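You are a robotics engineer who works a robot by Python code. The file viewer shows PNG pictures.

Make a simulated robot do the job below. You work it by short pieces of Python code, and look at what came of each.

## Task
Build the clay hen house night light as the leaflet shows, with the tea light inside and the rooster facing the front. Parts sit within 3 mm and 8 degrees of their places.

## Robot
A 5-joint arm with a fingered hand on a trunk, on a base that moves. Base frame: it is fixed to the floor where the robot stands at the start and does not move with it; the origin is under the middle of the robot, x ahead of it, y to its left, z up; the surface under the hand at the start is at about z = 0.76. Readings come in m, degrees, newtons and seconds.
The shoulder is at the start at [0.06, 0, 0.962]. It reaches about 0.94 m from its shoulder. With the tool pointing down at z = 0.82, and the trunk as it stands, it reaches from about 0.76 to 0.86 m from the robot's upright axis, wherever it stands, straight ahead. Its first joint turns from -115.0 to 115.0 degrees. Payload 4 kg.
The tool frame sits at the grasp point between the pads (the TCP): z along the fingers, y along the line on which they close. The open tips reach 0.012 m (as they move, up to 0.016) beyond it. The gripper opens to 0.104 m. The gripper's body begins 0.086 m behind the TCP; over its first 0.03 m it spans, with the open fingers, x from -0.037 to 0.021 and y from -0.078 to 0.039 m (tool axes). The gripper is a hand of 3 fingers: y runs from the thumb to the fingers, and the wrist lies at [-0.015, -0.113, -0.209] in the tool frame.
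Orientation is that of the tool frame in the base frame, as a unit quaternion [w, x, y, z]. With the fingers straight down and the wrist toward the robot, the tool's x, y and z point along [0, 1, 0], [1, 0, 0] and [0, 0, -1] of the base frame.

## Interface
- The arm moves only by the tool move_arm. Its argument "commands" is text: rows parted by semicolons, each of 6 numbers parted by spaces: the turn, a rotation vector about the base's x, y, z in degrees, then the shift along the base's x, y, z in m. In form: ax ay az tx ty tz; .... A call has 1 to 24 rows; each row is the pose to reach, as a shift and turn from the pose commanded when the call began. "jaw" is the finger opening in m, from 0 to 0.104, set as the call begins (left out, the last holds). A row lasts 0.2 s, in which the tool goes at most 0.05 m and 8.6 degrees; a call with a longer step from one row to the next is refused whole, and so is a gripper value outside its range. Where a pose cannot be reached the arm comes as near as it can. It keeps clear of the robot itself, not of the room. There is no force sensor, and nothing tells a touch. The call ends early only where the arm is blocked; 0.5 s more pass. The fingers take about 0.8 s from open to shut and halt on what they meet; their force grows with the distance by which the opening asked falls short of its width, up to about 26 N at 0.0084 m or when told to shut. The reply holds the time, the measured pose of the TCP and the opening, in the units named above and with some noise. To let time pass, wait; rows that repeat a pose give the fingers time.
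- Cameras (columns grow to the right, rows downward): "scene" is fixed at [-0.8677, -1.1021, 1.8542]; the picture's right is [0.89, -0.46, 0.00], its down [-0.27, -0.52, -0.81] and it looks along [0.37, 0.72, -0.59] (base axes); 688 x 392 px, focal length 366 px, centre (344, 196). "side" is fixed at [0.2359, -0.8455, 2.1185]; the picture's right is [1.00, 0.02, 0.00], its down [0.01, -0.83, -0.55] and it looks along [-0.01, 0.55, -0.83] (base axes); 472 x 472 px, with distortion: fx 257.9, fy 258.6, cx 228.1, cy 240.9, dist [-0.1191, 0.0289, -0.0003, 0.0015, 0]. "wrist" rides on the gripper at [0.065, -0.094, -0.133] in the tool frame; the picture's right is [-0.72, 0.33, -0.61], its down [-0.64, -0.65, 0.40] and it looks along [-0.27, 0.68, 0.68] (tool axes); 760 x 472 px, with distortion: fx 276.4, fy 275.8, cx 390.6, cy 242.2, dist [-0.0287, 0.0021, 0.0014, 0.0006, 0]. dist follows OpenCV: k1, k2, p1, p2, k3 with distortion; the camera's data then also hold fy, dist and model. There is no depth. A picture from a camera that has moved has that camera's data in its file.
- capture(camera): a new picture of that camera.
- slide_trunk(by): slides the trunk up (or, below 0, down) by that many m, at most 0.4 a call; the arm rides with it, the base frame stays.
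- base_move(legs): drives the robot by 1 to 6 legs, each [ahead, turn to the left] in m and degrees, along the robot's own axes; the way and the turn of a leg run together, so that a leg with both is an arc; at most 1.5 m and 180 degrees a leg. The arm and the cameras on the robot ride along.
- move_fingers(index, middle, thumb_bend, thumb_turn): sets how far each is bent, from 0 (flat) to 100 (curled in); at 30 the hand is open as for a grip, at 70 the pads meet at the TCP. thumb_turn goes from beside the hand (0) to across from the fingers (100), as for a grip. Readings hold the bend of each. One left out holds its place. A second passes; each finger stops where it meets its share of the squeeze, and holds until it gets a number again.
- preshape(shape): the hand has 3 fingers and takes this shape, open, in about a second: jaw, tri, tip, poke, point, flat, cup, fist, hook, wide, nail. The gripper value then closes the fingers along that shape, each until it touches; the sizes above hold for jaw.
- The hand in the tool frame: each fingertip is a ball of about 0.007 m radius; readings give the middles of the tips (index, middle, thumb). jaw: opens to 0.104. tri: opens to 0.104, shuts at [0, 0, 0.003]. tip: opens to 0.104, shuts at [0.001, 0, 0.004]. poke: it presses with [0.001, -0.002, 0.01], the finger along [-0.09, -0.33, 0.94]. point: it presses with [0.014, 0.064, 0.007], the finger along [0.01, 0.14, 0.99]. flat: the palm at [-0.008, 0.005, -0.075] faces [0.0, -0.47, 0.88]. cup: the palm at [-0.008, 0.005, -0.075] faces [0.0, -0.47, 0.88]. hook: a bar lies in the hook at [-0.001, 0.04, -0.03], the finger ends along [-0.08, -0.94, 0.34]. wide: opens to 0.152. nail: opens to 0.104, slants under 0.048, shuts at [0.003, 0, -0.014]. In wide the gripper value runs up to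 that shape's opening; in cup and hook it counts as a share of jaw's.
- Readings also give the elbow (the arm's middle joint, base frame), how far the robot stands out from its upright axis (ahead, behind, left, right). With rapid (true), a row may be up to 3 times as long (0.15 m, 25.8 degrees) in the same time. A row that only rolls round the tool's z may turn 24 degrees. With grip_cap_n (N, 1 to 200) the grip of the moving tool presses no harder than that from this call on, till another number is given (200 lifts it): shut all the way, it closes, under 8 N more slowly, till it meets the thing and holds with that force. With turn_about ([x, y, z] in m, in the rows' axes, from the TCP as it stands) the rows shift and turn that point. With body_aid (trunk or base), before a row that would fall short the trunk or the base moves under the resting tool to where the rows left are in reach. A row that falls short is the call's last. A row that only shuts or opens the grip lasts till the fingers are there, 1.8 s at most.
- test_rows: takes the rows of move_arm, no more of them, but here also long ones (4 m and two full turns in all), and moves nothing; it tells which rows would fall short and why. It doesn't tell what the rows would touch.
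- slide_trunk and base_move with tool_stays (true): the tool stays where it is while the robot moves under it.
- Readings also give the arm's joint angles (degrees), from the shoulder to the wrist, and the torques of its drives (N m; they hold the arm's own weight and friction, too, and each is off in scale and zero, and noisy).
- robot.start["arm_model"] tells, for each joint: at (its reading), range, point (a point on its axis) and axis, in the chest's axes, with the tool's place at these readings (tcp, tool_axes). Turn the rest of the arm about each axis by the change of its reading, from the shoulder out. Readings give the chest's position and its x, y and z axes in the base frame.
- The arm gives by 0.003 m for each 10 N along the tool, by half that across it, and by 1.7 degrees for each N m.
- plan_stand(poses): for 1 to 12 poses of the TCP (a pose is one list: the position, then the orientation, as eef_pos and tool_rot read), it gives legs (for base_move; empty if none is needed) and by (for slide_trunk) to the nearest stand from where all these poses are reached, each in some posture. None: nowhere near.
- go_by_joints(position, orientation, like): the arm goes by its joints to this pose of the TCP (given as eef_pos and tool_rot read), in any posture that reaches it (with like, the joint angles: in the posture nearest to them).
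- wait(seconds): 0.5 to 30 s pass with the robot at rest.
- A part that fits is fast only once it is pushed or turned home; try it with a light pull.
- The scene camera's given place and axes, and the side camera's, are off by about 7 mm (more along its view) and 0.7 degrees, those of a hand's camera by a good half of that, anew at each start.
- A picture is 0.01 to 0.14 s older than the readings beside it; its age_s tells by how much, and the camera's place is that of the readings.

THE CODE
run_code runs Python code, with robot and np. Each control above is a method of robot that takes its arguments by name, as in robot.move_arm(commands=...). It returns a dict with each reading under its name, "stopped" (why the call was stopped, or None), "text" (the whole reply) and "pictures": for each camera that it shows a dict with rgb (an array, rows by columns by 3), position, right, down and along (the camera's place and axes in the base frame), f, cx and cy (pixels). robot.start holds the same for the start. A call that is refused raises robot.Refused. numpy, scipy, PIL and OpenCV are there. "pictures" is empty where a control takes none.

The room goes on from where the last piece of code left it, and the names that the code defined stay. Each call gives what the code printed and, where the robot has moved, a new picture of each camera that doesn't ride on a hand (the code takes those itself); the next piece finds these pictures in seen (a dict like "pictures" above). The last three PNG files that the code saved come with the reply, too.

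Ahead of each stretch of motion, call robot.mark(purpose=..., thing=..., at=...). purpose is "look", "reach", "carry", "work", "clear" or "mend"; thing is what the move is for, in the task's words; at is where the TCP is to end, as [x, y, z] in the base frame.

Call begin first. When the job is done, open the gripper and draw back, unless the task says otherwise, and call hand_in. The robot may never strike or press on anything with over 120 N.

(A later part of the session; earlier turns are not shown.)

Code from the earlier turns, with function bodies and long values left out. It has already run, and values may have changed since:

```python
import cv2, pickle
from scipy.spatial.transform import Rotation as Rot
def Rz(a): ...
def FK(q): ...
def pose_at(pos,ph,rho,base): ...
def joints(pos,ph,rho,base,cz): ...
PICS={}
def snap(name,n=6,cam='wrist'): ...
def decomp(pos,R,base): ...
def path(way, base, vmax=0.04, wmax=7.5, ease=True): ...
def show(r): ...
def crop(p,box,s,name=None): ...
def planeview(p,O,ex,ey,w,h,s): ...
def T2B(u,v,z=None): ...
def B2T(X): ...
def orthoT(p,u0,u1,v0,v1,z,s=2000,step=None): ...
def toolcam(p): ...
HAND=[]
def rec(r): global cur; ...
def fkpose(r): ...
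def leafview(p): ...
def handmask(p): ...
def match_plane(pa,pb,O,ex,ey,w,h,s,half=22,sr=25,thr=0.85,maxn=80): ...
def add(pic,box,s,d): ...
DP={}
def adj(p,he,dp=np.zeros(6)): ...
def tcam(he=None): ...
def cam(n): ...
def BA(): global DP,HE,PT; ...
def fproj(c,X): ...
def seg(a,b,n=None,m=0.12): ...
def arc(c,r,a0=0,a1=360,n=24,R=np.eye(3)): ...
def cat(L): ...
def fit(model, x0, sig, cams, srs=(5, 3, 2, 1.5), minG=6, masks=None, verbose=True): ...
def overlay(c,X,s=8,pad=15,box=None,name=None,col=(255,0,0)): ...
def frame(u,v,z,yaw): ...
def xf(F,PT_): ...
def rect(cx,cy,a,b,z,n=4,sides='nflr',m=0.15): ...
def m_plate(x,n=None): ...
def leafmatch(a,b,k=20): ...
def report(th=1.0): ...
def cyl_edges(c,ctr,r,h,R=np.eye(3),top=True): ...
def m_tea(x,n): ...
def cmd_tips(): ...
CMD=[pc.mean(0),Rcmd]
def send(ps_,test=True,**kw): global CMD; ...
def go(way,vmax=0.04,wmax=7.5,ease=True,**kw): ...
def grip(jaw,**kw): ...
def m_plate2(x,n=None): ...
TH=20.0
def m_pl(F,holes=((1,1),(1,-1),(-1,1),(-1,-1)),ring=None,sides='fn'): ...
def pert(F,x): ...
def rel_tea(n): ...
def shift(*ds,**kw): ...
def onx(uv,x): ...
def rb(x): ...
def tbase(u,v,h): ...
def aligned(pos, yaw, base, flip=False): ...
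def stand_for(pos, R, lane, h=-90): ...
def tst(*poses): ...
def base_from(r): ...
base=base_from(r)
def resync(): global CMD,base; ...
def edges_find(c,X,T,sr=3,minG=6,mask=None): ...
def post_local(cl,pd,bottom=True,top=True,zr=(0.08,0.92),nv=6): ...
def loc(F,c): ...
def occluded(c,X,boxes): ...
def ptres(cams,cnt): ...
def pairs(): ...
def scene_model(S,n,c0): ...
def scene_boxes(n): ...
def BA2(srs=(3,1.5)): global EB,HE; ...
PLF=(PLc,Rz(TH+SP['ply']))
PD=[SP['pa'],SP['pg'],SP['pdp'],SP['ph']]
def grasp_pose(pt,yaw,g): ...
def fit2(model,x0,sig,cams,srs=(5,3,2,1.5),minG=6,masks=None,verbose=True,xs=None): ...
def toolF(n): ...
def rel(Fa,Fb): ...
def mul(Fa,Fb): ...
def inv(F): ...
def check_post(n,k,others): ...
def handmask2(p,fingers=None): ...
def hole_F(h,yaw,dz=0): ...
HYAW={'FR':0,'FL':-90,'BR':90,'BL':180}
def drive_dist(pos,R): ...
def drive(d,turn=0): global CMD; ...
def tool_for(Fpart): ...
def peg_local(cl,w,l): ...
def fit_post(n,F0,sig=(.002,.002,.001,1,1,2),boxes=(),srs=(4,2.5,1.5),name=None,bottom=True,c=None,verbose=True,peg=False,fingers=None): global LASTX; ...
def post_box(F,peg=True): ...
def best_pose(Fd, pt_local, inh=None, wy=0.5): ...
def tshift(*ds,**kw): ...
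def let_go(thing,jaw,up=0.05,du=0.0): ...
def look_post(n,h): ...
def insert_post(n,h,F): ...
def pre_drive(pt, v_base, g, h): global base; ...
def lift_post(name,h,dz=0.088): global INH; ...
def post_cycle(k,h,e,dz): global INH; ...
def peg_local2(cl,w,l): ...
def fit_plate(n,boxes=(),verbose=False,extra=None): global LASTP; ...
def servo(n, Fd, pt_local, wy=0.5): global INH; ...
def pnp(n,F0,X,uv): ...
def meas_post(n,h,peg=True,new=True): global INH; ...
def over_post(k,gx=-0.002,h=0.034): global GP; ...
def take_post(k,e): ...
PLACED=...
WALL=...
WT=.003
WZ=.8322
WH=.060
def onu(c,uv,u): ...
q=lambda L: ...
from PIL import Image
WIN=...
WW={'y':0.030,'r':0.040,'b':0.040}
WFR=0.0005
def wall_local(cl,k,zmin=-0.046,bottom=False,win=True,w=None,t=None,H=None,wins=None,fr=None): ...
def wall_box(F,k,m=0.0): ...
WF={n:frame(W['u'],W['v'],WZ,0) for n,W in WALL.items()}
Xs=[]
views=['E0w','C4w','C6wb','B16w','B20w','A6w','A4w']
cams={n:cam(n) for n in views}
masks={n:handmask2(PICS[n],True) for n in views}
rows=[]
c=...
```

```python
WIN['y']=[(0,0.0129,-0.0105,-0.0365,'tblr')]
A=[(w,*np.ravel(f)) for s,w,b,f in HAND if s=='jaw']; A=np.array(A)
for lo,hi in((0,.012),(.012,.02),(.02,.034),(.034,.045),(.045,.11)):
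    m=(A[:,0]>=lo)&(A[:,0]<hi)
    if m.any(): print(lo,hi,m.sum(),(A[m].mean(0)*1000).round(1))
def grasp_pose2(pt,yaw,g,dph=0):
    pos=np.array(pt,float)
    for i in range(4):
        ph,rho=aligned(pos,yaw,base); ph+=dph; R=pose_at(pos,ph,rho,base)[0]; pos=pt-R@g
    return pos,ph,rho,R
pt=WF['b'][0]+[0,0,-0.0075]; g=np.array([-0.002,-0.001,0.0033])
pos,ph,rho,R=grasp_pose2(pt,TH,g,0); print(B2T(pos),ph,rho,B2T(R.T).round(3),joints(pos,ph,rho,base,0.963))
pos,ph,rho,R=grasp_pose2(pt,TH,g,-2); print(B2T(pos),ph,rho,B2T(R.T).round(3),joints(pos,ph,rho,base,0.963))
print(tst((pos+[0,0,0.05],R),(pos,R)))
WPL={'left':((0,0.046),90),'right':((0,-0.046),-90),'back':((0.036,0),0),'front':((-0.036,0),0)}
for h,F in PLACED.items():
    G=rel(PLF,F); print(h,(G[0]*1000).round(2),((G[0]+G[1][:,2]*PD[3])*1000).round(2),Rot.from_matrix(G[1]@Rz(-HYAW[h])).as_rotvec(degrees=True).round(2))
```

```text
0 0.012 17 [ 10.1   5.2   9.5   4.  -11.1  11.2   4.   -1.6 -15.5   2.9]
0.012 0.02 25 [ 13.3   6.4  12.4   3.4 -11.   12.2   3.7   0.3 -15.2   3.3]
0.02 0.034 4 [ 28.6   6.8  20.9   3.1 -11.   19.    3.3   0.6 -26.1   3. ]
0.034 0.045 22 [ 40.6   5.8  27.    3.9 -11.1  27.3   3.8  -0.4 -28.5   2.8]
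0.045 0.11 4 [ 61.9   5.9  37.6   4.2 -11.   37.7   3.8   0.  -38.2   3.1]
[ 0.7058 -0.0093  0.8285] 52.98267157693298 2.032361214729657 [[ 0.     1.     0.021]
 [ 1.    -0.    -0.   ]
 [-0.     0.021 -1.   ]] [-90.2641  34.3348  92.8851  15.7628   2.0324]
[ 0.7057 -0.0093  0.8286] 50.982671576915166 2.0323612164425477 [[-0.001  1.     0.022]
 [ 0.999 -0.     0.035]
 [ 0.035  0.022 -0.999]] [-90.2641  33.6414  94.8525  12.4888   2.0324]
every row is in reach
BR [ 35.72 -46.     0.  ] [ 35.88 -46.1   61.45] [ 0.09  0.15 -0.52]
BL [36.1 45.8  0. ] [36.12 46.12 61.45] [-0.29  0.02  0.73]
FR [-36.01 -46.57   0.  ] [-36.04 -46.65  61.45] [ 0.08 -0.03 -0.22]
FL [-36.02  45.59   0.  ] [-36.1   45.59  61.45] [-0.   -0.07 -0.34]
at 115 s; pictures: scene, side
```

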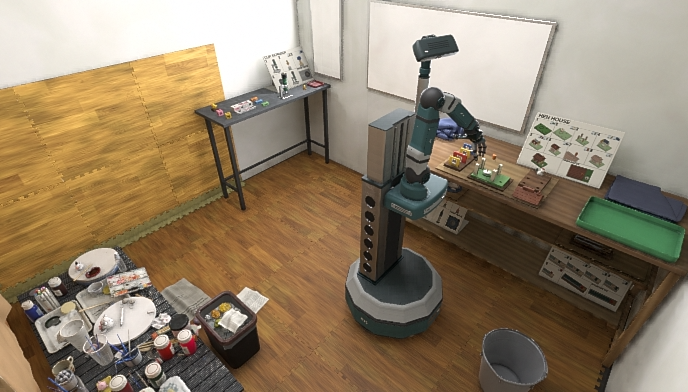

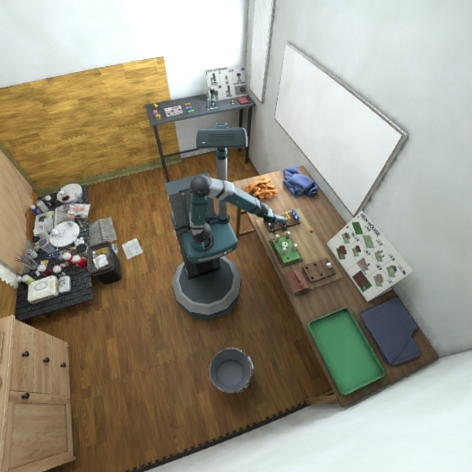

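```python
pos,ph,rho,R=grasp_pose2(pt,TH,g,-2.5)
robot.mark(purpose='reach',thing='blue back wall',at=list(pos))
mid=(CMD[0]+pos)/2; mid[2]=0.895
go([list(mid)+[ph,(rho+decomp(*CMD,base)[2])/2],list(pos+T2B(-0.012,-0.008,0.05))+[ph,rho],list(pos+[0,0,0.026])+[ph,rho]],jaw=0.03)
snap('E1w',3); c=cam('E1w')
def fit_wall(n,k,F0,sig=(1.5,1.5,1.5,1,1,1.5),boxes=(),bottom=False,zmin=-0.046,srs=(4,2.5,1.5),name=None,verbose=True,extra=None,win=True,mask=None):
    global LASTX
    c=cam(n); m=handmask2(PICS[n],True) if mask is None else mask
    X,T=wall_local(loc(F0,c),k,zmin=zmin,bottom=bottom,win=win); keep=~occluded(c,xf(F0,(X,T))[0],boxes); X,T=X[keep],T[keep]
    mk=lambda x:pert(F0,np.r_[x[:3]/1000,x[3:]])
    x=fit2(lambda x,n_:xf(mk(x),(X,T)),np.zeros(6),sig,{n:c},srs,8,{n:m},verbose); F=mk(x)
    Xw=xf(F,(X,T))[0]; uv=fproj(c,Xw).astype(int); LASTX=Xw[m[np.clip(uv[:,1],0,471),np.clip(uv[:,0],0,759)]==0]
    if name: overlay(c,LASTX,name=name,pad=40,s=8)
    return F
F=fit_wall('E1w','b',WF['b'],boxes=[wall_box(WF['y2'],'y',.001)],name='a.png')
print(B2T(F[0]),B2T(Rot.from_matrix(F[1]@WF['b'][1].T).as_rotvec(degrees=True)))
Image.fromarray(PICS['E1w']['rgb']).resize((1520,944),Image.LANCZOS).save('b.png')
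```

```text
t 116.7 pos [0.6645, 0.2332, 0.8514] q [0.001, 0.574, 0.818, 0.023] w 0.0286 bend [58.0, 59.0, 59.0, 100.0] J [-90.3, 31.4, 0.0, 94.1, 0.0, 15.2, 2.2] tau [0.11, -15.99, -0.77, -9.66, 0.02, -0.99, 0.19] base [0.0528, 0.0376, -68.5] chest [0.0546, 0.0373, 0.9632]  
 rows 8 meas-cmd mm [ 1.7  1.1 -2.9] [-1.8  0.6 -3.2] deg [-0.07  0.25 -0.11] tips [[0.0058, 0.0213, 0.0038], [-0.0113, 0.0219, 0.0042], [-0.0004, -0.0232, 0.0029]]
 fit [ 0.3647  1.4311  1.6484 -0.0327  0.0083 -0.1592]  sd [0.361  0.0858 0.5291 0.2129 0.3839 0.2365] n 61 med px 0.1
a.png (257, 231, 427, 393) 7
[ 0.7056 -0.01    0.8343] [-0.0279  0.019  -0.1592]
at 117 s; pictures: scene, side, a.png, b.png
```

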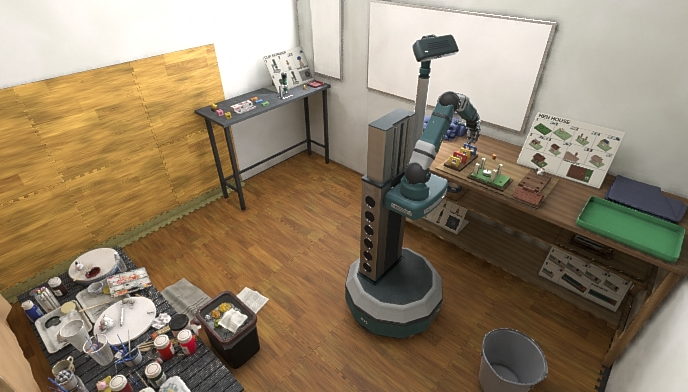

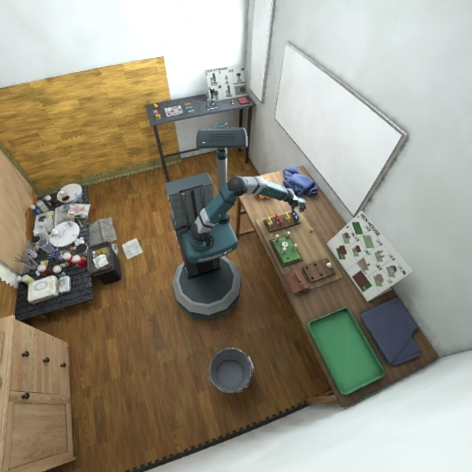

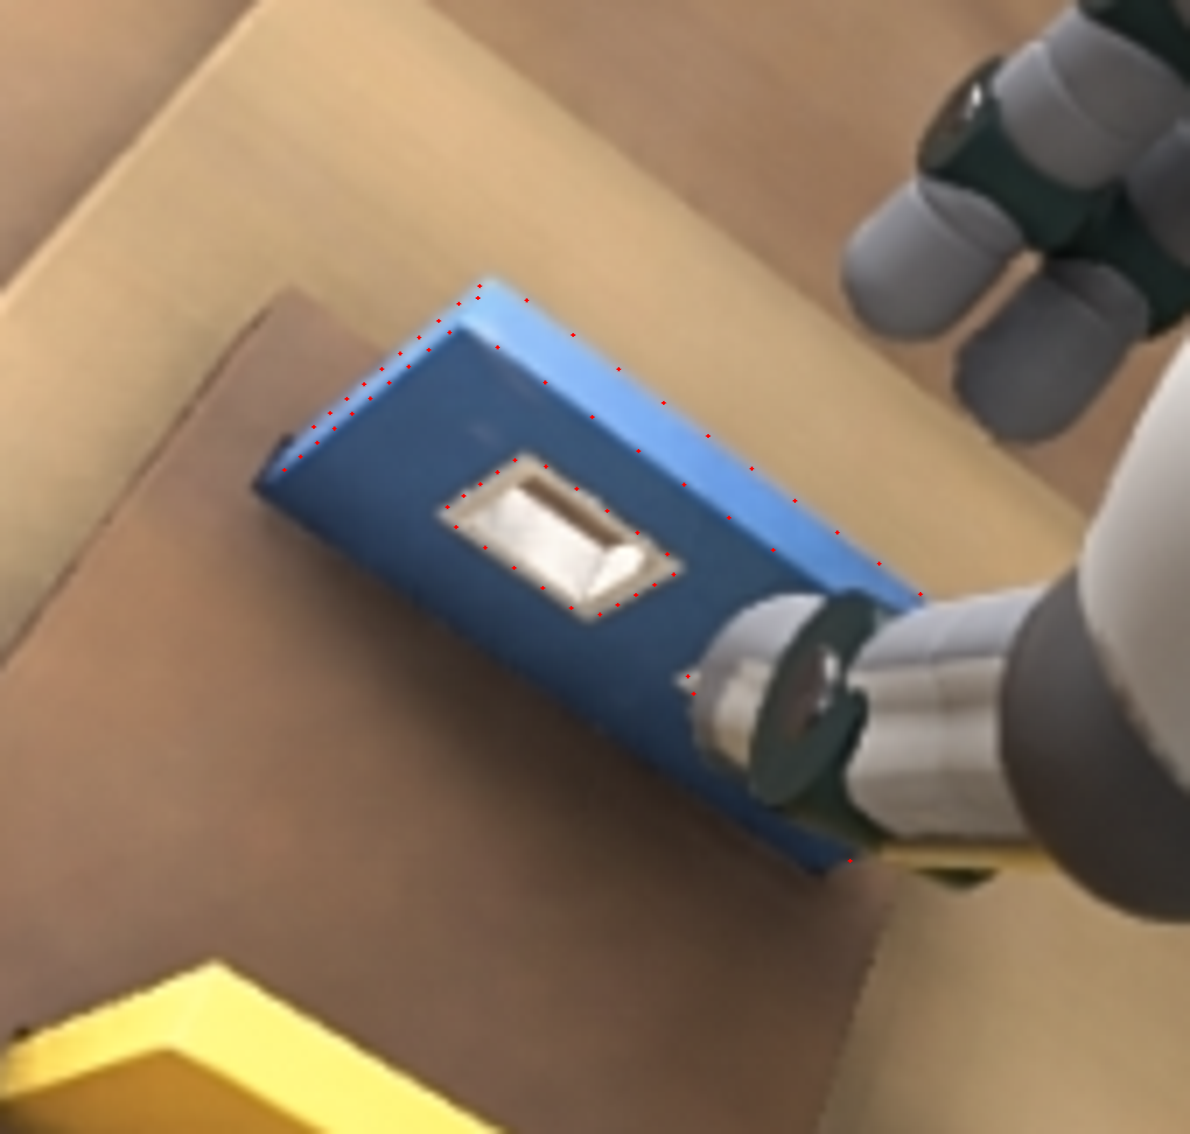

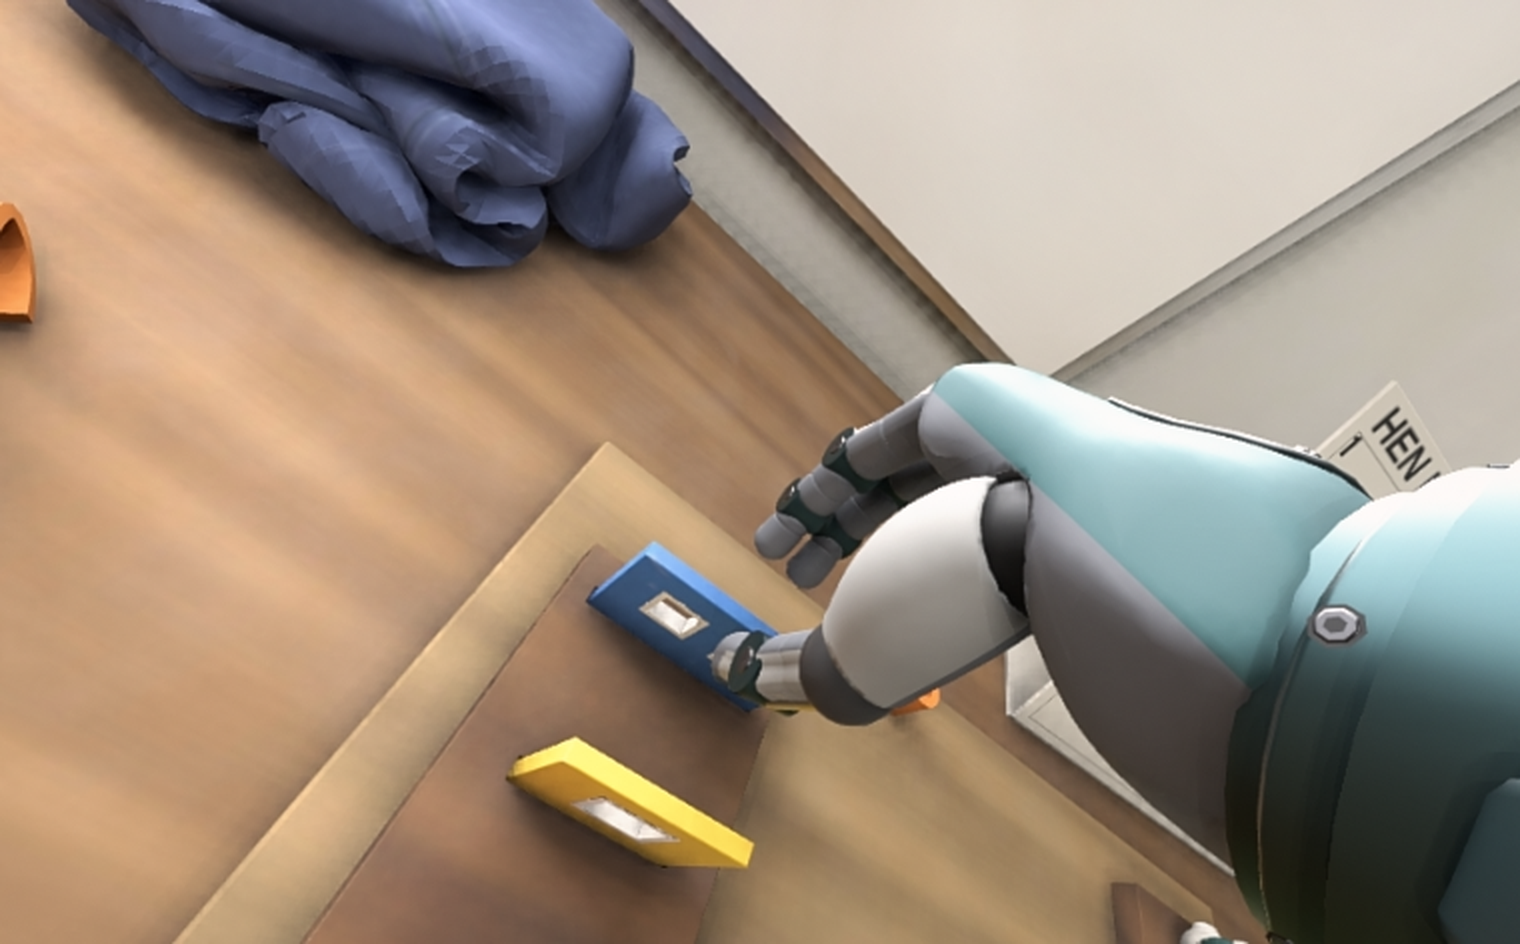

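```python
Ft=toolF('E1w'); d=(F[0]+[0,0,-0.0075])-(Ft[0]+Ft[1]@g); print('need',B2T(d)*1000)
d=T2B(0.5*B2T(d)[0],0.5*B2T(d)[1],d[2])
robot.mark(purpose='reach',thing='blue back wall',at=list(CMD[0]+d))
shift(d*[1,1,.6],d)
grip(0.0)
snap('E2w',3)
F=fit_wall('E2w','b',F,boxes=[wall_box(WF['y2'],'y',.001)],name='a.png')
INH=rel(toolF('E2w'),F); print(B2T(F[0]),B2T(Rot.from_matrix(F[1]@WF['b'][1].T).as_rotvec(degrees=True)),'INH',INH[0]*1000,INH[1].round(3))
```

```text
need [ -1.156    0.7869 -21.4412]
t 117.5 pos [0.6658, 0.2327, 0.8313] q [0.001, 0.574, 0.818, 0.024] w 0.0286 bend [58.0, 59.0, 59.0, 100.0] J [-90.3, 33.2, 0.0, 94.9, 0.0, 12.5, 2.2] tau [0.88, -16.6, -0.28, -9.78, 0.03, -1.05, 0.07] base [0.0528, 0.0376, -68.5] chest [0.0545, 0.0372, 0.9632]  
 rows 2 meas-cmd mm [ 2.7  1.3 -1.9] [ 0.2 -0.1 -1.8] deg [-0.04  0.1  -0.03] tips [[0.0058, 0.0213, 0.0038], [-0.0113, 0.0219, 0.0042], [-0.0004, -0.0232, 0.0029]]
t 119.2 pos [0.6659, 0.2327, 0.8309] q [0.001, 0.574, 0.818, 0.024] w 0.0004 bend [70.0, 70.0, 68.0, 100.0] J [-90.3, 33.3, 0.0, 94.9, 0.0, 12.5, 2.2] tau [0.44, -16.22, -0.62, -9.98, 0.05, -1.0, 0.16] base [0.0528, 0.0376, -68.5] chest [0.0546, 0.0372, 0.9632]  
 rows 1 meas-cmd mm [ 2.9  1.3 -2.1] [ 0.3 -0.1 -2.2] deg [-0.04  0.1  -0.03] tips [[0.0074, 0.0053, 0.0045], [-0.0115, 0.0061, 0.0036], [0.0003, -0.0096, 0.0023]]
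 fit [-0.0319 -0.0438  1.3621  0.0655  0.0231 -0.366 ]  sd [0.3999 0.1141 0.5954 0.2053 0.3536 0.3686] n 45 med px 0.08
a.png (268, 218, 434, 389) 6
[ 0.7056 -0.01    0.8357] [ 0.0416  0.0185 -0.5252] INH [-1.2909 -2.4629 -4.7871] [[-0.009  1.     0.022]
 [ 0.999  0.009  0.042]
 [ 0.042  0.022 -0.999]]
at 119 s; pictures: scene, side, a.png
```

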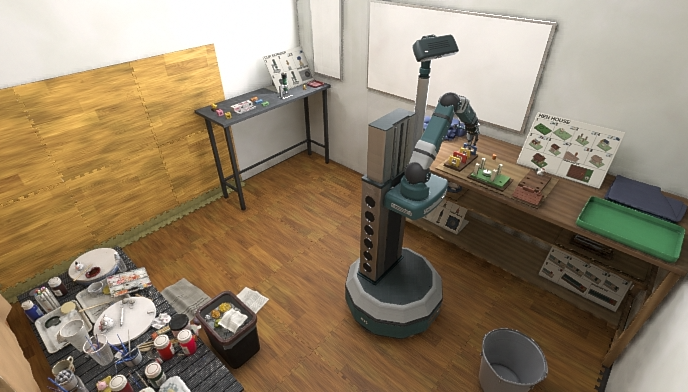

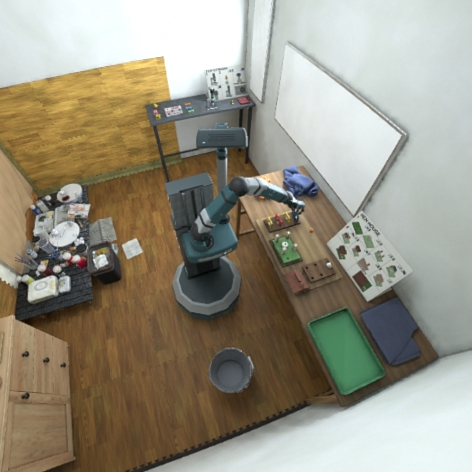

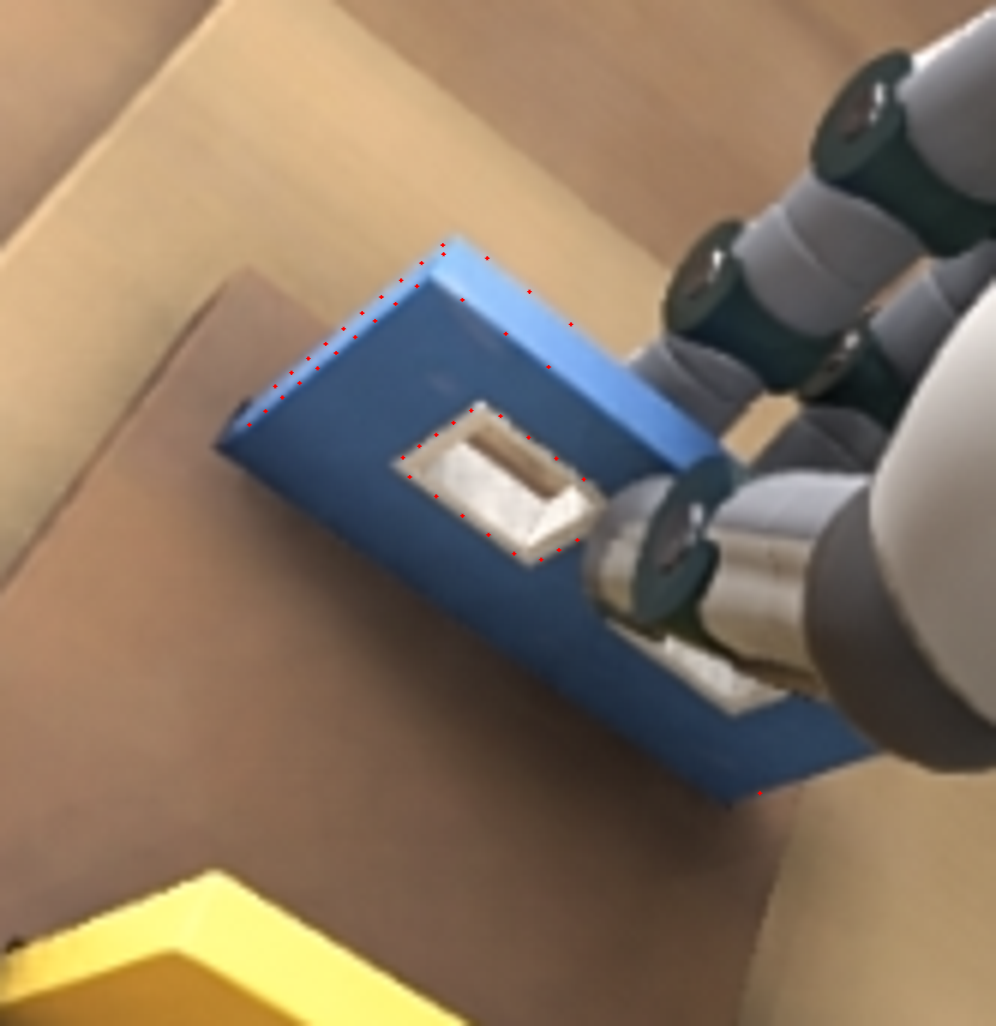

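```python
robot.mark(purpose='carry',thing='blue back wall',at=list(CMD[0]+[0,0,0.03]))
shift([0,0,0.005],[0,0,0.015],[0,0,0.03])
snap('E3w',3)
F=fit_wall('E3w','b',mul(toolF('E3w'),INH),boxes=[wall_box(WF['y2'],'y',.001)],sig=(1.5,1.5,1.5,2,2,2))
c=cam('E3w'); overlay(c,xf(F,wall_local(loc(F,c),'b',bottom=True))[0],name='a.png',pad=30)
INH=rel(toolF('E3w'),F); print(B2T(F[0]),B2T(Rot.from_matrix(F[1]@WF['b'][1].T).as_rotvec(degrees=True)),'INH',INH[0]*1000,INH[1].round(3))
```

```text
t 120.2 pos [0.6658, 0.2327, 0.8629] q [0.001, 0.574, 0.818, 0.024] w 0.0003 bend [70.0, 70.0, 68.0, 100.0] J [-90.2, 30.5, 0.0, 93.7, 0.0, 16.4, 2.2] tau [0.91, -16.55, -0.38, -10.23, -0.07, -0.96, 0.19] base [0.0528, 0.0376, -68.5] chest [0.0545, 0.0372, 0.9632]  
 rows 3 meas-cmd mm [ 1.9  0.5 -0.2] [ 0.2 -0.1 -0.2] deg [-0.06  0.1  -0.02] tips [[0.0046, 0.0058, 0.0043], [-0.0115, 0.0061, 0.0036], [0.0003, -0.0096, 0.0023]]
 fit [ 0.4561 -0.3244  0.2929 -1.6748  1.3752 -2.0118]  sd [0.4644 0.1219 0.6695 0.2455 0.3722 0.4013] n 44 med px 0.09
a.png (272, 228, 466, 386) 7
[ 0.7047 -0.0109  0.8679] [-1.0843  1.8862 -2.5228] INH [-1.7452 -2.1332 -5.0767] [[-0.046  0.998  0.04 ]
 [ 0.996  0.042  0.075]
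 [ 0.073  0.044 -0.996]]
at 120 s; pictures: scene, side, a.png
```

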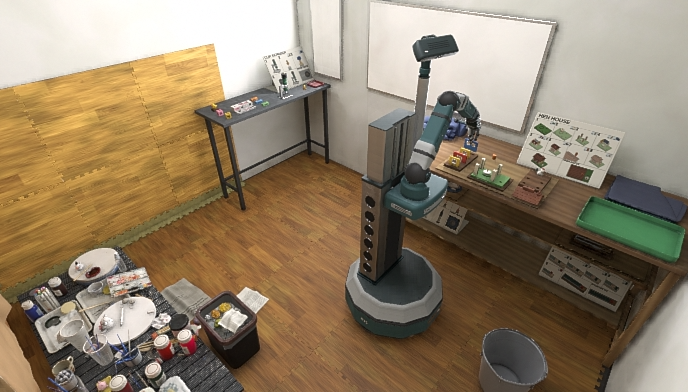

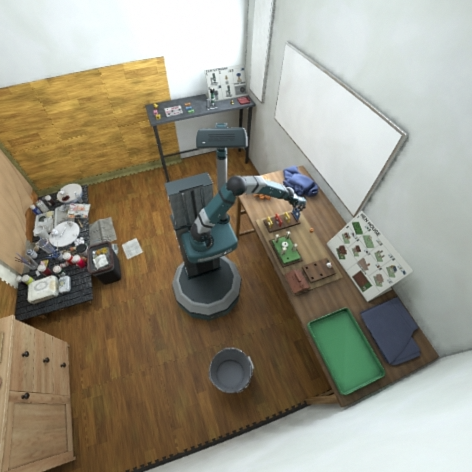

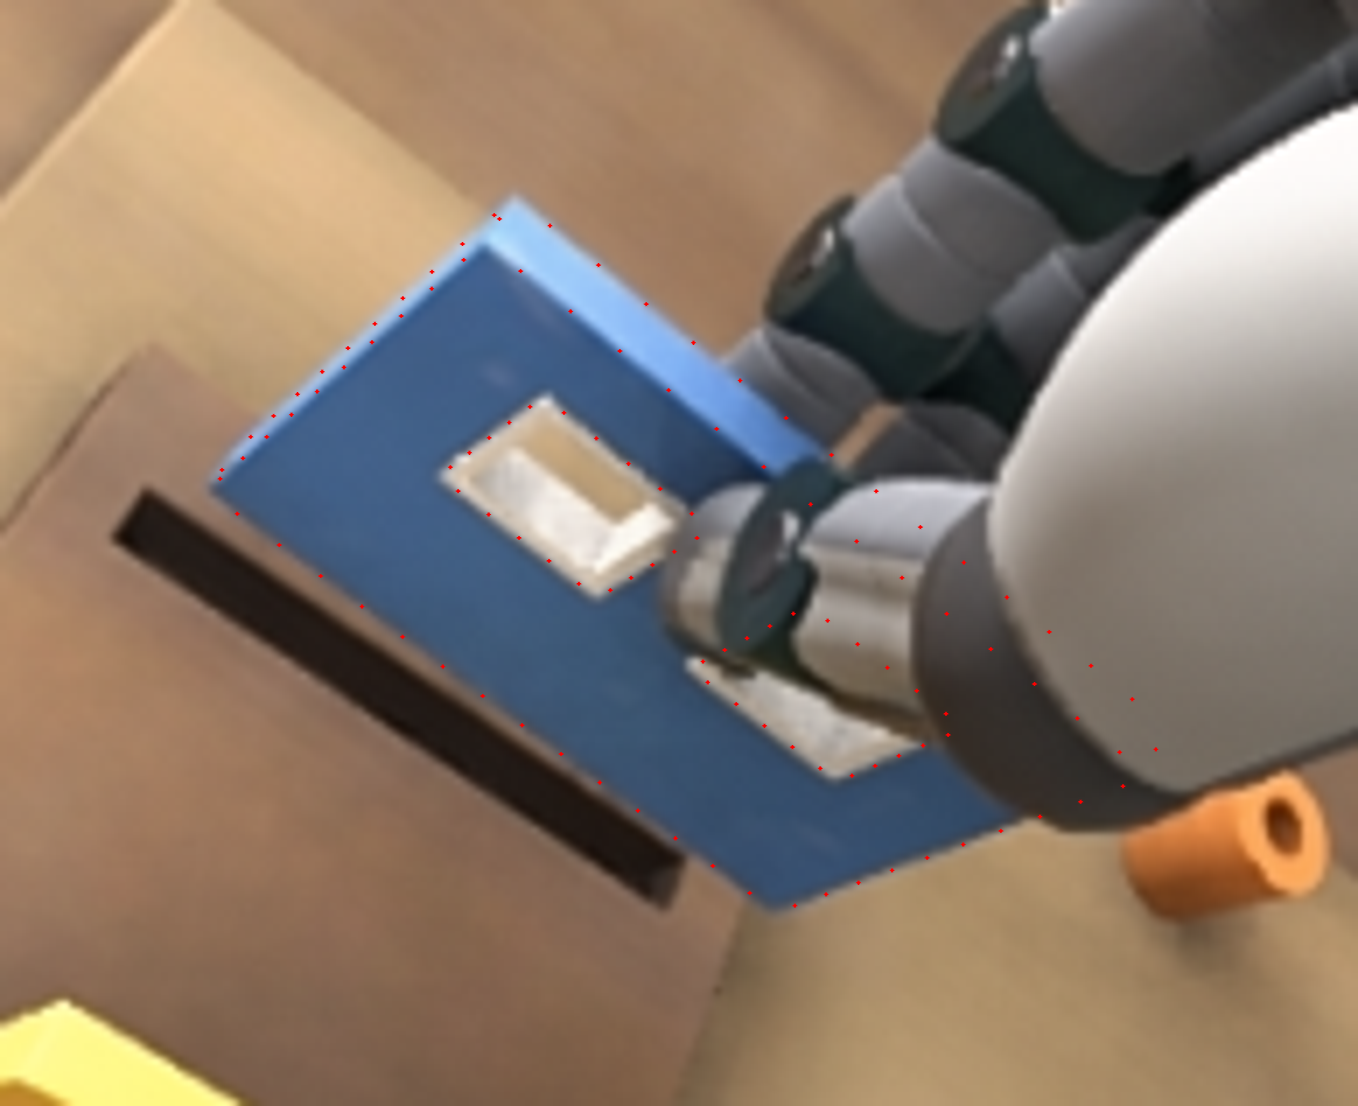

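```python
def handmask3(p):
    m=np.zeros((472,760),np.uint8); tc=tcam()
    cv2.fillPoly(m,[np.array([(400,325),(402,306),(411,295),(420,270),(455,240),(457,200),(475,178),(510,180),(690,240),(760,228),(760,472),(620,472),(610,435),(540,370),(512,322),(465,343),(440,356),(422,353),(405,340)])],255)
    ft=np.array(p['reading']['fingertips']); P=[ft[2],(ft[2]+[0,-0.039,-0.047])/2+[0,-.003,0],np.array([0,-0.039,-0.047])]
    uv=fproj(tc,np.array(P))
    for i in range(2): cv2.line(m,tuple(uv[i].astype(int).tolist()),tuple(uv[i+1].astype(int).tolist()),255,int(2*0.0088/np.linalg.norm(P[i]-tc['position'])*276+3))
    return m
m3=handmask3(PICS['E3w']); c=cam('E3w'); F0=F
def mod(x,n_): return xf(pert(F0,np.r_[x[:3]/1000,x[3:6]]),wall_local(loc(F0,c),'b',bottom=True,H=0.06+x[6]/1000))
x=fit2(mod,np.zeros(7),[2,2,2,2,2,2,2],{'E3w':c},(3,2,1.5),8,{'E3w':m3})
F=fit_wall('E3w','b',F0,sig=(2,2,2,2,2,2),bottom=True,mask=m3,name='a.png')
INH=rel(toolF('E3w'),F); print(B2T(F[0]),B2T(Rot.from_matrix(F[1]@WF['b'][1].T).as_rotvec(degrees=True)),'INH',INH[0]*1000,INH[1].round(3))
def wall_F(place,dz=0):
    a,b={'left':('FL','BL'),'right':('FR','BR'),'back':('BL','BR'),'front':('FL','FR')}[place]
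    top=lambda h:PLACED[h][0]+PLACED[h][1][:,2]*PD[3]
    m=(top(a)+top(b))/2; m[2]=PLF[0][2]+WH+dz
    return m,PLF[1]@Rz(WPL[place][1])
Fd=wall_F('back'); pos,R=tool_for(Fd); d=drive_dist(pos,R); print('drive',d,'tool',B2T(pos),decomp(pos,R,np.r_[base[:2]+d*np.array([np.cos(np.radians(base[2])),np.sin(np.radians(base[2]))]),base[2]]), B2T(base[:2]))
```

```text
fit [ 0.5561 -0.0035 -0.7977 -0.1828  0.1648 -0.3325  0.0189]  sd [0.3907 0.0944 0.5098 0.1853 0.3271 0.1872 0.4354] n 70 med px 0.11
 fit [ 0.2602  0.4227  0.3272 -0.3093  2.4395  1.7074]  sd [0.421  0.1034 0.5625 0.1807 0.1941 0.269 ] n 72 med px 0.19
a.png (260, 218, 442, 397) 6
[ 0.7051 -0.0106  0.8682] [-0.6214  4.2791 -0.7837] INH [-1.43   -1.7309 -5.3805] [[-0.016  0.999  0.032]
 [ 0.993  0.012  0.116]
 [ 0.116  0.034 -0.993]]
drive 0.19059975468520252 tool [ 0.5774 -0.1918  0.8445] (np.float64(22.90211036467452), np.float64(46.29711849037446), np.float64(2.6935591226721773)) [0.0639 0.0163]
at 120 s; pictures: a.png
```

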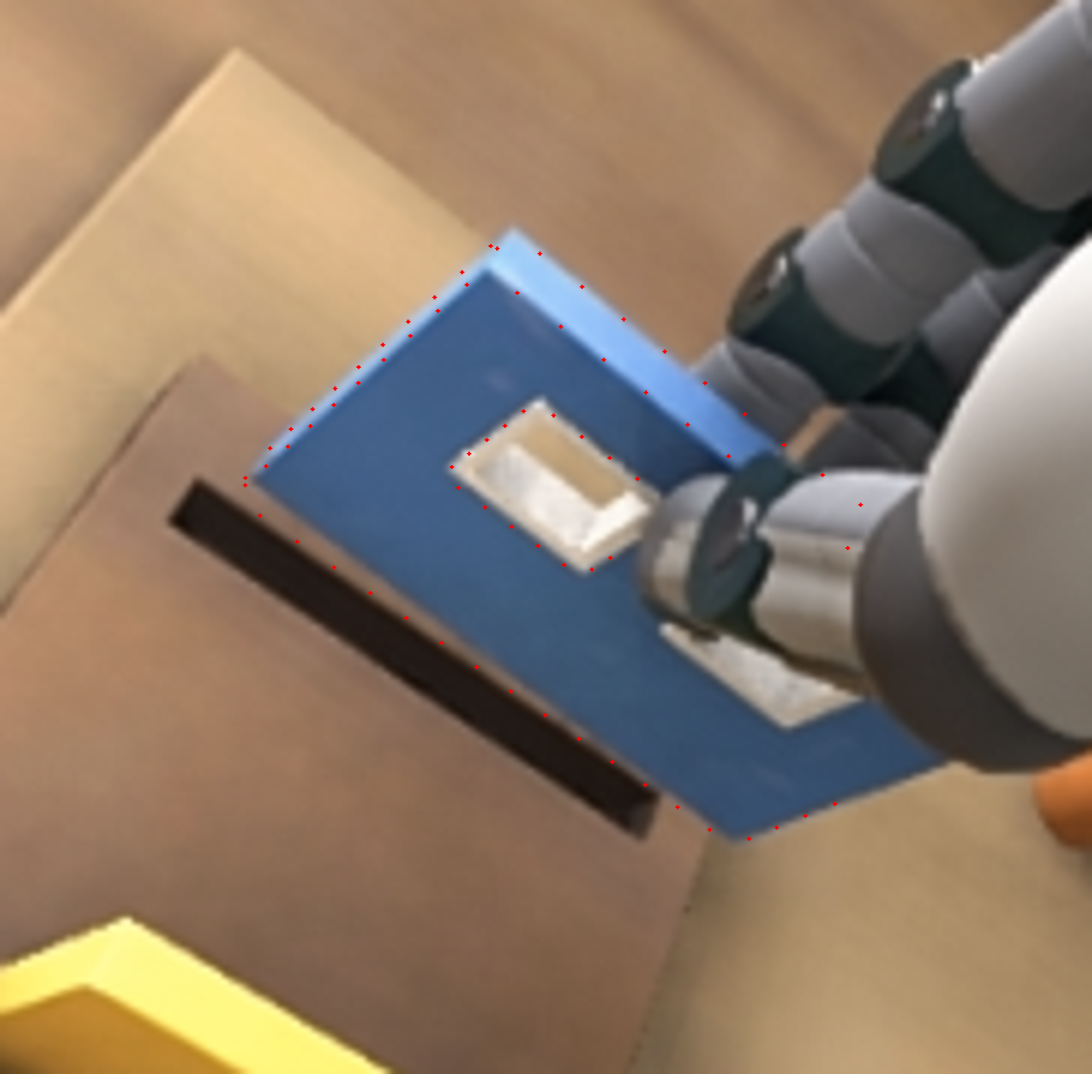

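```python
F=fit_wall('E3w','b',pert(F0,np.r_[x[:3]/1000,x[3:6]]),sig=(1,1,1,1,1,1),bottom=True,mask=m3,srs=(2,1.5))
INH=rel(toolF('E3w'),F); print(B2T(F[0]),B2T(Rot.from_matrix(F[1]@WF['b'][1].T).as_rotvec(degrees=True)),'INH',INH[0]*1000,INH[1].round(3))
def plan_drive(Fd):
    pos,R=tool_for(Fd); d=drive_dist(pos,R); hd=np.array([np.cos(np.radians(base[2])),np.sin(np.radians(base[2]))])
    b1=np.r_[base[:2]+d*hd,base[2]]; az,ph,rho=decomp(pos,R,b1)
    print('drive',round(d,4),'base after',B2T(b1[:2]),'az',round(az-TH,1),'ph,rho',round(ph,1),round(rho,1),'J',joints(pos,ph,rho,b1,0.963).round())
    return d,list(pos-np.r_[d*hd,0])+[ph,rho]
d,w=plan_drive(wall_F('back',0.0614+0.012)); print(B2T(w[:3]))
```

```text
fit [ 0.0118  0.0113 -0.0022 -0.023  -0.0082  0.0142]  sd [0.3128 0.0937 0.4231 0.1794 0.1445 0.1785] n 70 med px 0.12
[ 0.7052 -0.0111  0.8671] [-1.2237  2.1036 -2.8414] INH [-1.9503 -1.6305 -4.2596] [[-0.051  0.998  0.043]
 [ 0.996  0.048  0.079]
 [ 0.077  0.047 -0.996]]
drive 0.2157 base after [ 0.0691 -0.1993] az 5.7 ph,rho 48.4 3.7 J [-94.   6. 120.  12.   4.]
[0.5718 0.0244 0.919 ]
at 120 s; pictures: none, as the robot has not moved
```

```python
robot.mark(purpose='carry',thing='blue back wall',at=list(tool_for(wall_F('back'))[0]))
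az,ph,rho=decomp(*CMD,base)
go([list(CMD[0]+T2B(-0.008,0.002,0.04))+[ph,rho],w])
snap('E4w',3)
F=fit_wall('E4w','b',mul(toolF('E4w'),INH),sig=(1,1,1,1.5,1.5,1.5),bottom=True,mask=handmask3(PICS['E4w']),srs=(2.5,2,1.5),name='a.png')
INH=rel(toolF('E4w'),F); print(B2T(F[0]),B2T(Rot.from_matrix(F[1]@WF['b'][1].T).as_rotvec(degrees=True)),'INH',INH[0]*1000,INH[1].round(3))
d,w=plan_drive(wall_F('back',0.0614+0.012))
```

```text
t 121.8 pos [0.5299, 0.2168, 0.9176] q [0.005, 0.552, 0.832, 0.045] w 0.0002 bend [70.0, 70.0, 68.0, 100.0] J [-94.2, 5.9, 0.0, 120.3, 0.0, 12.2, 3.7] tau [0.12, -9.57, -0.57, -10.75, 0.02, -0.98, 0.23] base [0.0528, 0.0376, -68.5] chest [0.0544, 0.0372, 0.9632]  
 rows 6 meas-cmd mm [ 2.4 -1.  -1.3] [ 0.9 -1.7 -1.4] deg [-0.05 -0.24 -0.01] tips [[0.0052, 0.0062, 0.0041], [-0.0115, 0.0061, 0.0036], [0.0003, -0.0096, 0.0023]]
 fit [-0.3255  0.1529  0.1298  0.4913  0.555   1.1104]  sd [0.2988 0.0951 0.3822 0.1766 0.1359 0.1724] n 72 med px 0.13
a.png (261, 218, 442, 396) 6
[0.5716 0.0206 0.9218] [0.5282 0.1446 1.1237] INH [-1.6775 -1.8599 -4.3978] [[-0.032  0.999  0.031]
 [ 0.996  0.03   0.084]
 [ 0.083  0.034 -0.996]]
drive 0.1987 base after [ 0.0686 -0.1824] az 3.8 ph,rho 48.1 2.7 J [-92.   6. 121.  12.   3.]
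at 122 s; pictures: scene, side, a.png
```

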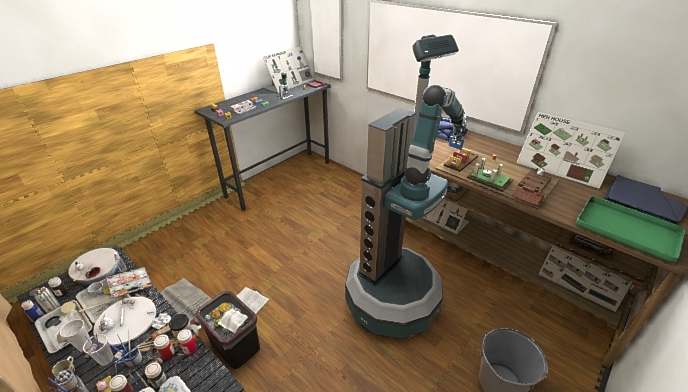

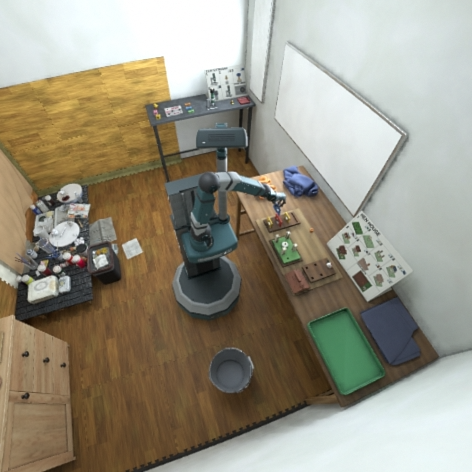

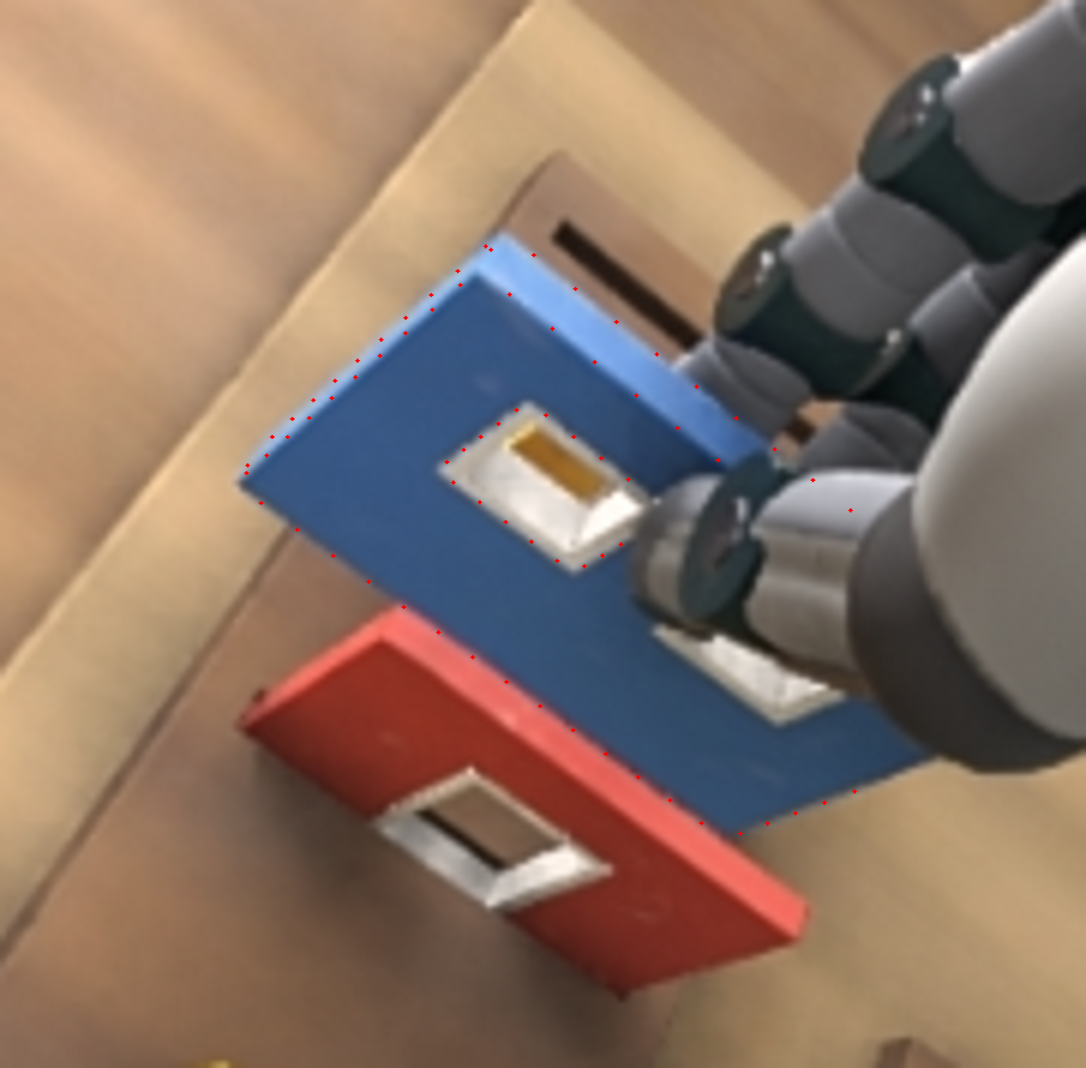

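```python
drive(0.200)
DONEW={}
def meas_wall(n,k,place,new=True,sig=(1,1,1,1.5,1.5,1.5),srs=(2.5,2,1.5),show=True,bottom=True,mask=None):
    global INH
    if new: snap(n,3)
    DP[n]=np.zeros(6); Fg=mul(toolF(n),INH); wb=[wall_box(G,kk,.0005) for kk,G in DONEW.values()]
    fit_plate(n,[wall_box(Fg,k,.002)]+wb); P=LASTP
    bx=wb+[(G,(-.0092,-.0092,0),(.0092,.0092,.0614)) for G in PLACED.values()]
    F=fit_wall(n,k,mul(toolF(n),INH),sig=sig,bottom=bottom,mask=handmask3(PICS[n]) if mask is None else mask,srs=srs,boxes=bx)
    INH=rel(toolF(n),F); Fd=wall_F(place)
    flip=(F[1][:,0]@Fd[1][:,0])<0
    if flip: Fd=(Fd[0],Fd[1]@Rz(180))
    G=rel(Fd,F); w=WW[k]
    print(n,'DP',DP[n].round(1),'turn (wall axes)',Rot.from_matrix(G[1]).as_rotvec(degrees=True).round(2),'top',(G[0]*1000).round(2))
    for s in(1,-1): print('  foot corner',s,'off mm (across, along, over post top)',((G[0]+G[1]@[0,s*w,-WH]-[0,s*w,PD[3]-WH])*1000).round(2))
    if show:
        uv=fproj(cam(n),LASTX); overlay(cam(n),np.vstack([LASTX,P]),box=(int(uv[:,0].min()-50),int(uv[:,1].min()-25),int(uv[:,0].max()+35),min(472,int(uv[:,1].max()+55))),s=8,name='a.png')
    return F,Fd
F,Fd=meas_wall('E5w','b','back')
```

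```text
t 123.5 pos [0.6021, 0.0311, 0.917] q [0.003, 0.552, 0.833, 0.044] w 0.0003 bend [70.0, 70.0, 68.0, 100.0] J [-94.2, 6.0, 0.0, 120.1, 0.0, 12.4, 3.7] tau [1.81, -9.89, -0.3, -10.14, 0.05, -1.01, 0.13] base [0.1251, -0.1507, -68.3] chest [0.1284, -0.1506, 0.9624]  
base [ 0.0691 -0.1854] -88.53 cmd [ 0.577  -0.1776  0.9184] off plane [0.05 0.03 0.02]
 fit [-0.2201  0.2428  0.3825  0.8366  0.632   2.0029]  sd [0.285  0.0848 0.3649 0.1418 0.1275 0.1507] n 70 med px 0.06
E5w DP [-1.3 -0.8 -0.4 -0.1 -0.1 -0. ] turn (wall axes) [1.39 0.59 3.15] top [ 0.51 14.98 71.27]
  foot corner 1 off mm (across, along, over post top) [-2.34 16.34 10.82]
  foot corner -1 off mm (across, along, over post top) [ 2.04 16.49  8.86]
a.png (249, 233, 437, 409) 6
at 123 s; pictures: scene, side, a.png
```

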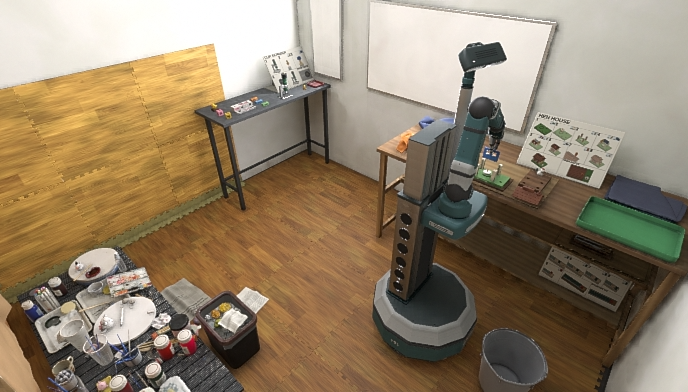

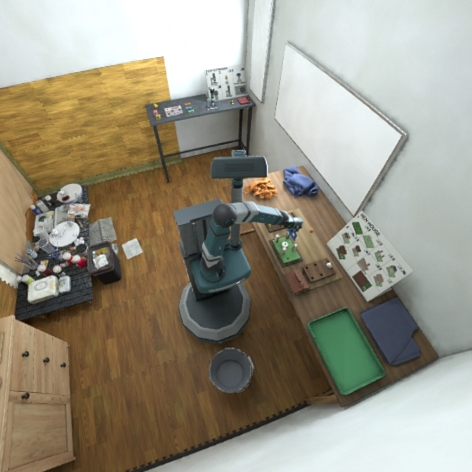

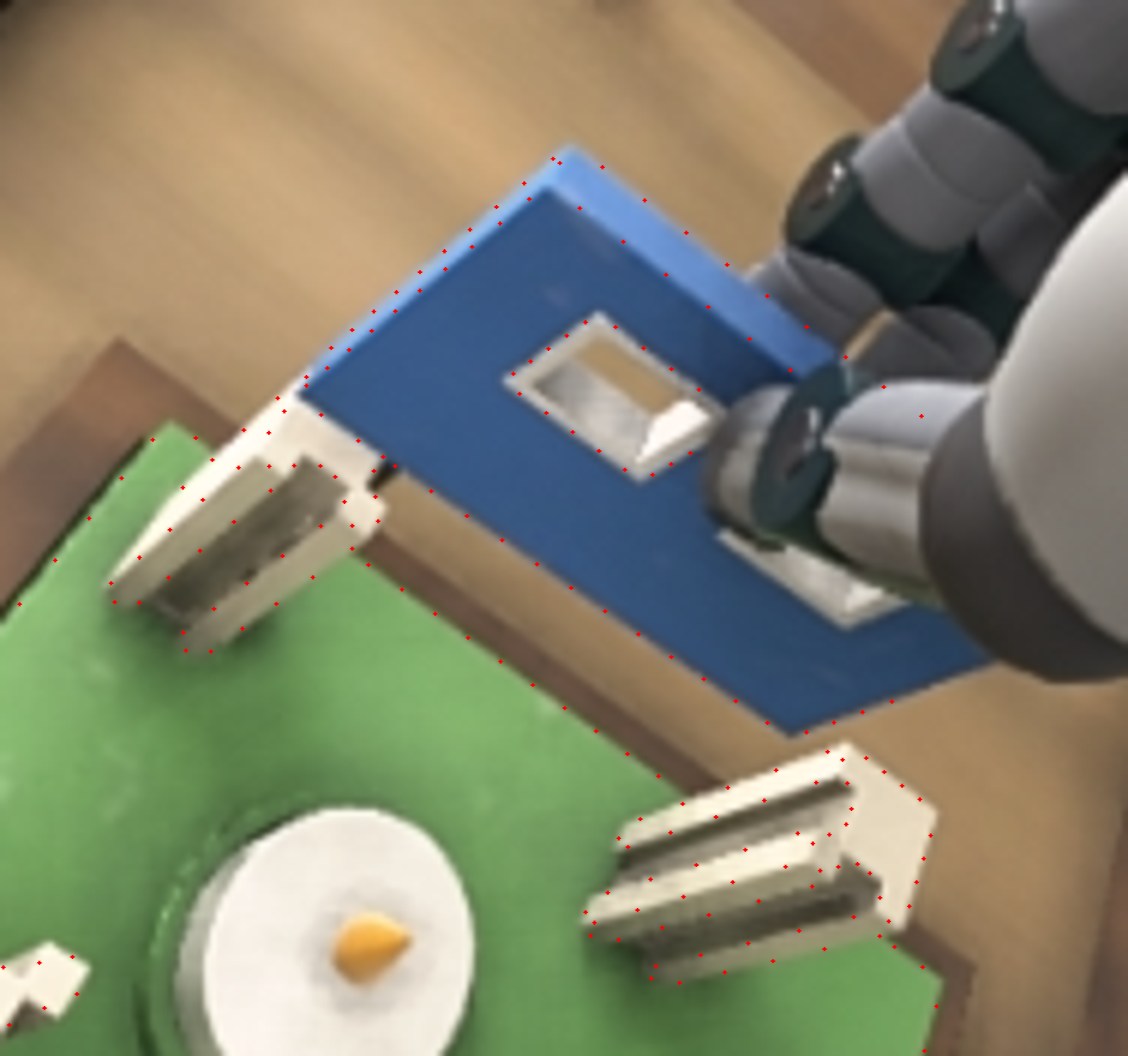

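```python
def wall_servo(n,Fd,h,wy=1.5,off=(0,0)):
    return servo(n,(Fd[0]+[0,0,PD[3]+h]+Fd[1]@[off[0],off[1],0],Fd[1]),[0,0,-WH],wy)
w=wall_servo('E5w',Fd,0.0028)
go([w],vmax=0.015)
F,Fd=meas_wall('E6w','b','back')
```

```text
rest of turn [1.92 0.14 0.64] joints [-92.   6. 122.  10.   4.]
t 124.3 pos [0.608, 0.0147, 0.9101] q [0.004, 0.57, 0.82, 0.05] w 0.0003 bend [70.0, 70.0, 68.0, 100.0] J [-92.3, 6.1, 0.0, 121.5, 0.0, 10.3, 4.4] tau [1.24, -9.62, -0.66, -9.85, -0.02, -0.91, 0.21] base [0.125, -0.1506, -68.3] chest [0.1286, -0.1511, 0.9624]  
 rows 2 meas-cmd mm [ 2.2  1.  -0.4] [-0.5  0.4 -1.2] deg [-0.01 -0.24  0.01] tips [[0.0052, 0.0062, 0.0041], [-0.0098, 0.0063, 0.0038], [0.0003, -0.0096, 0.0023]]
 fit [ 0.0691  0.0073 -0.1165 -0.0433  0.0501 -0.0057]  sd [0.2979 0.0839 0.3756 0.1558 0.1287 0.157 ] n 71 med px 0.08
E6w DP [-1.4 -0.6 -0.9  0.1 -0.   0. ] turn (wall axes) [2.08 0.07 0.65] top [ 0.33 -2.75 64.83]
  foot corner 1 off mm (across, along, over post top) [-0.21 -0.6   4.87]
  foot corner -1 off mm (across, along, over post top) [ 0.69 -0.55  1.97]
a.png (249, 233, 436, 409) 6
at 124 s; pictures: scene, side, a.png
```

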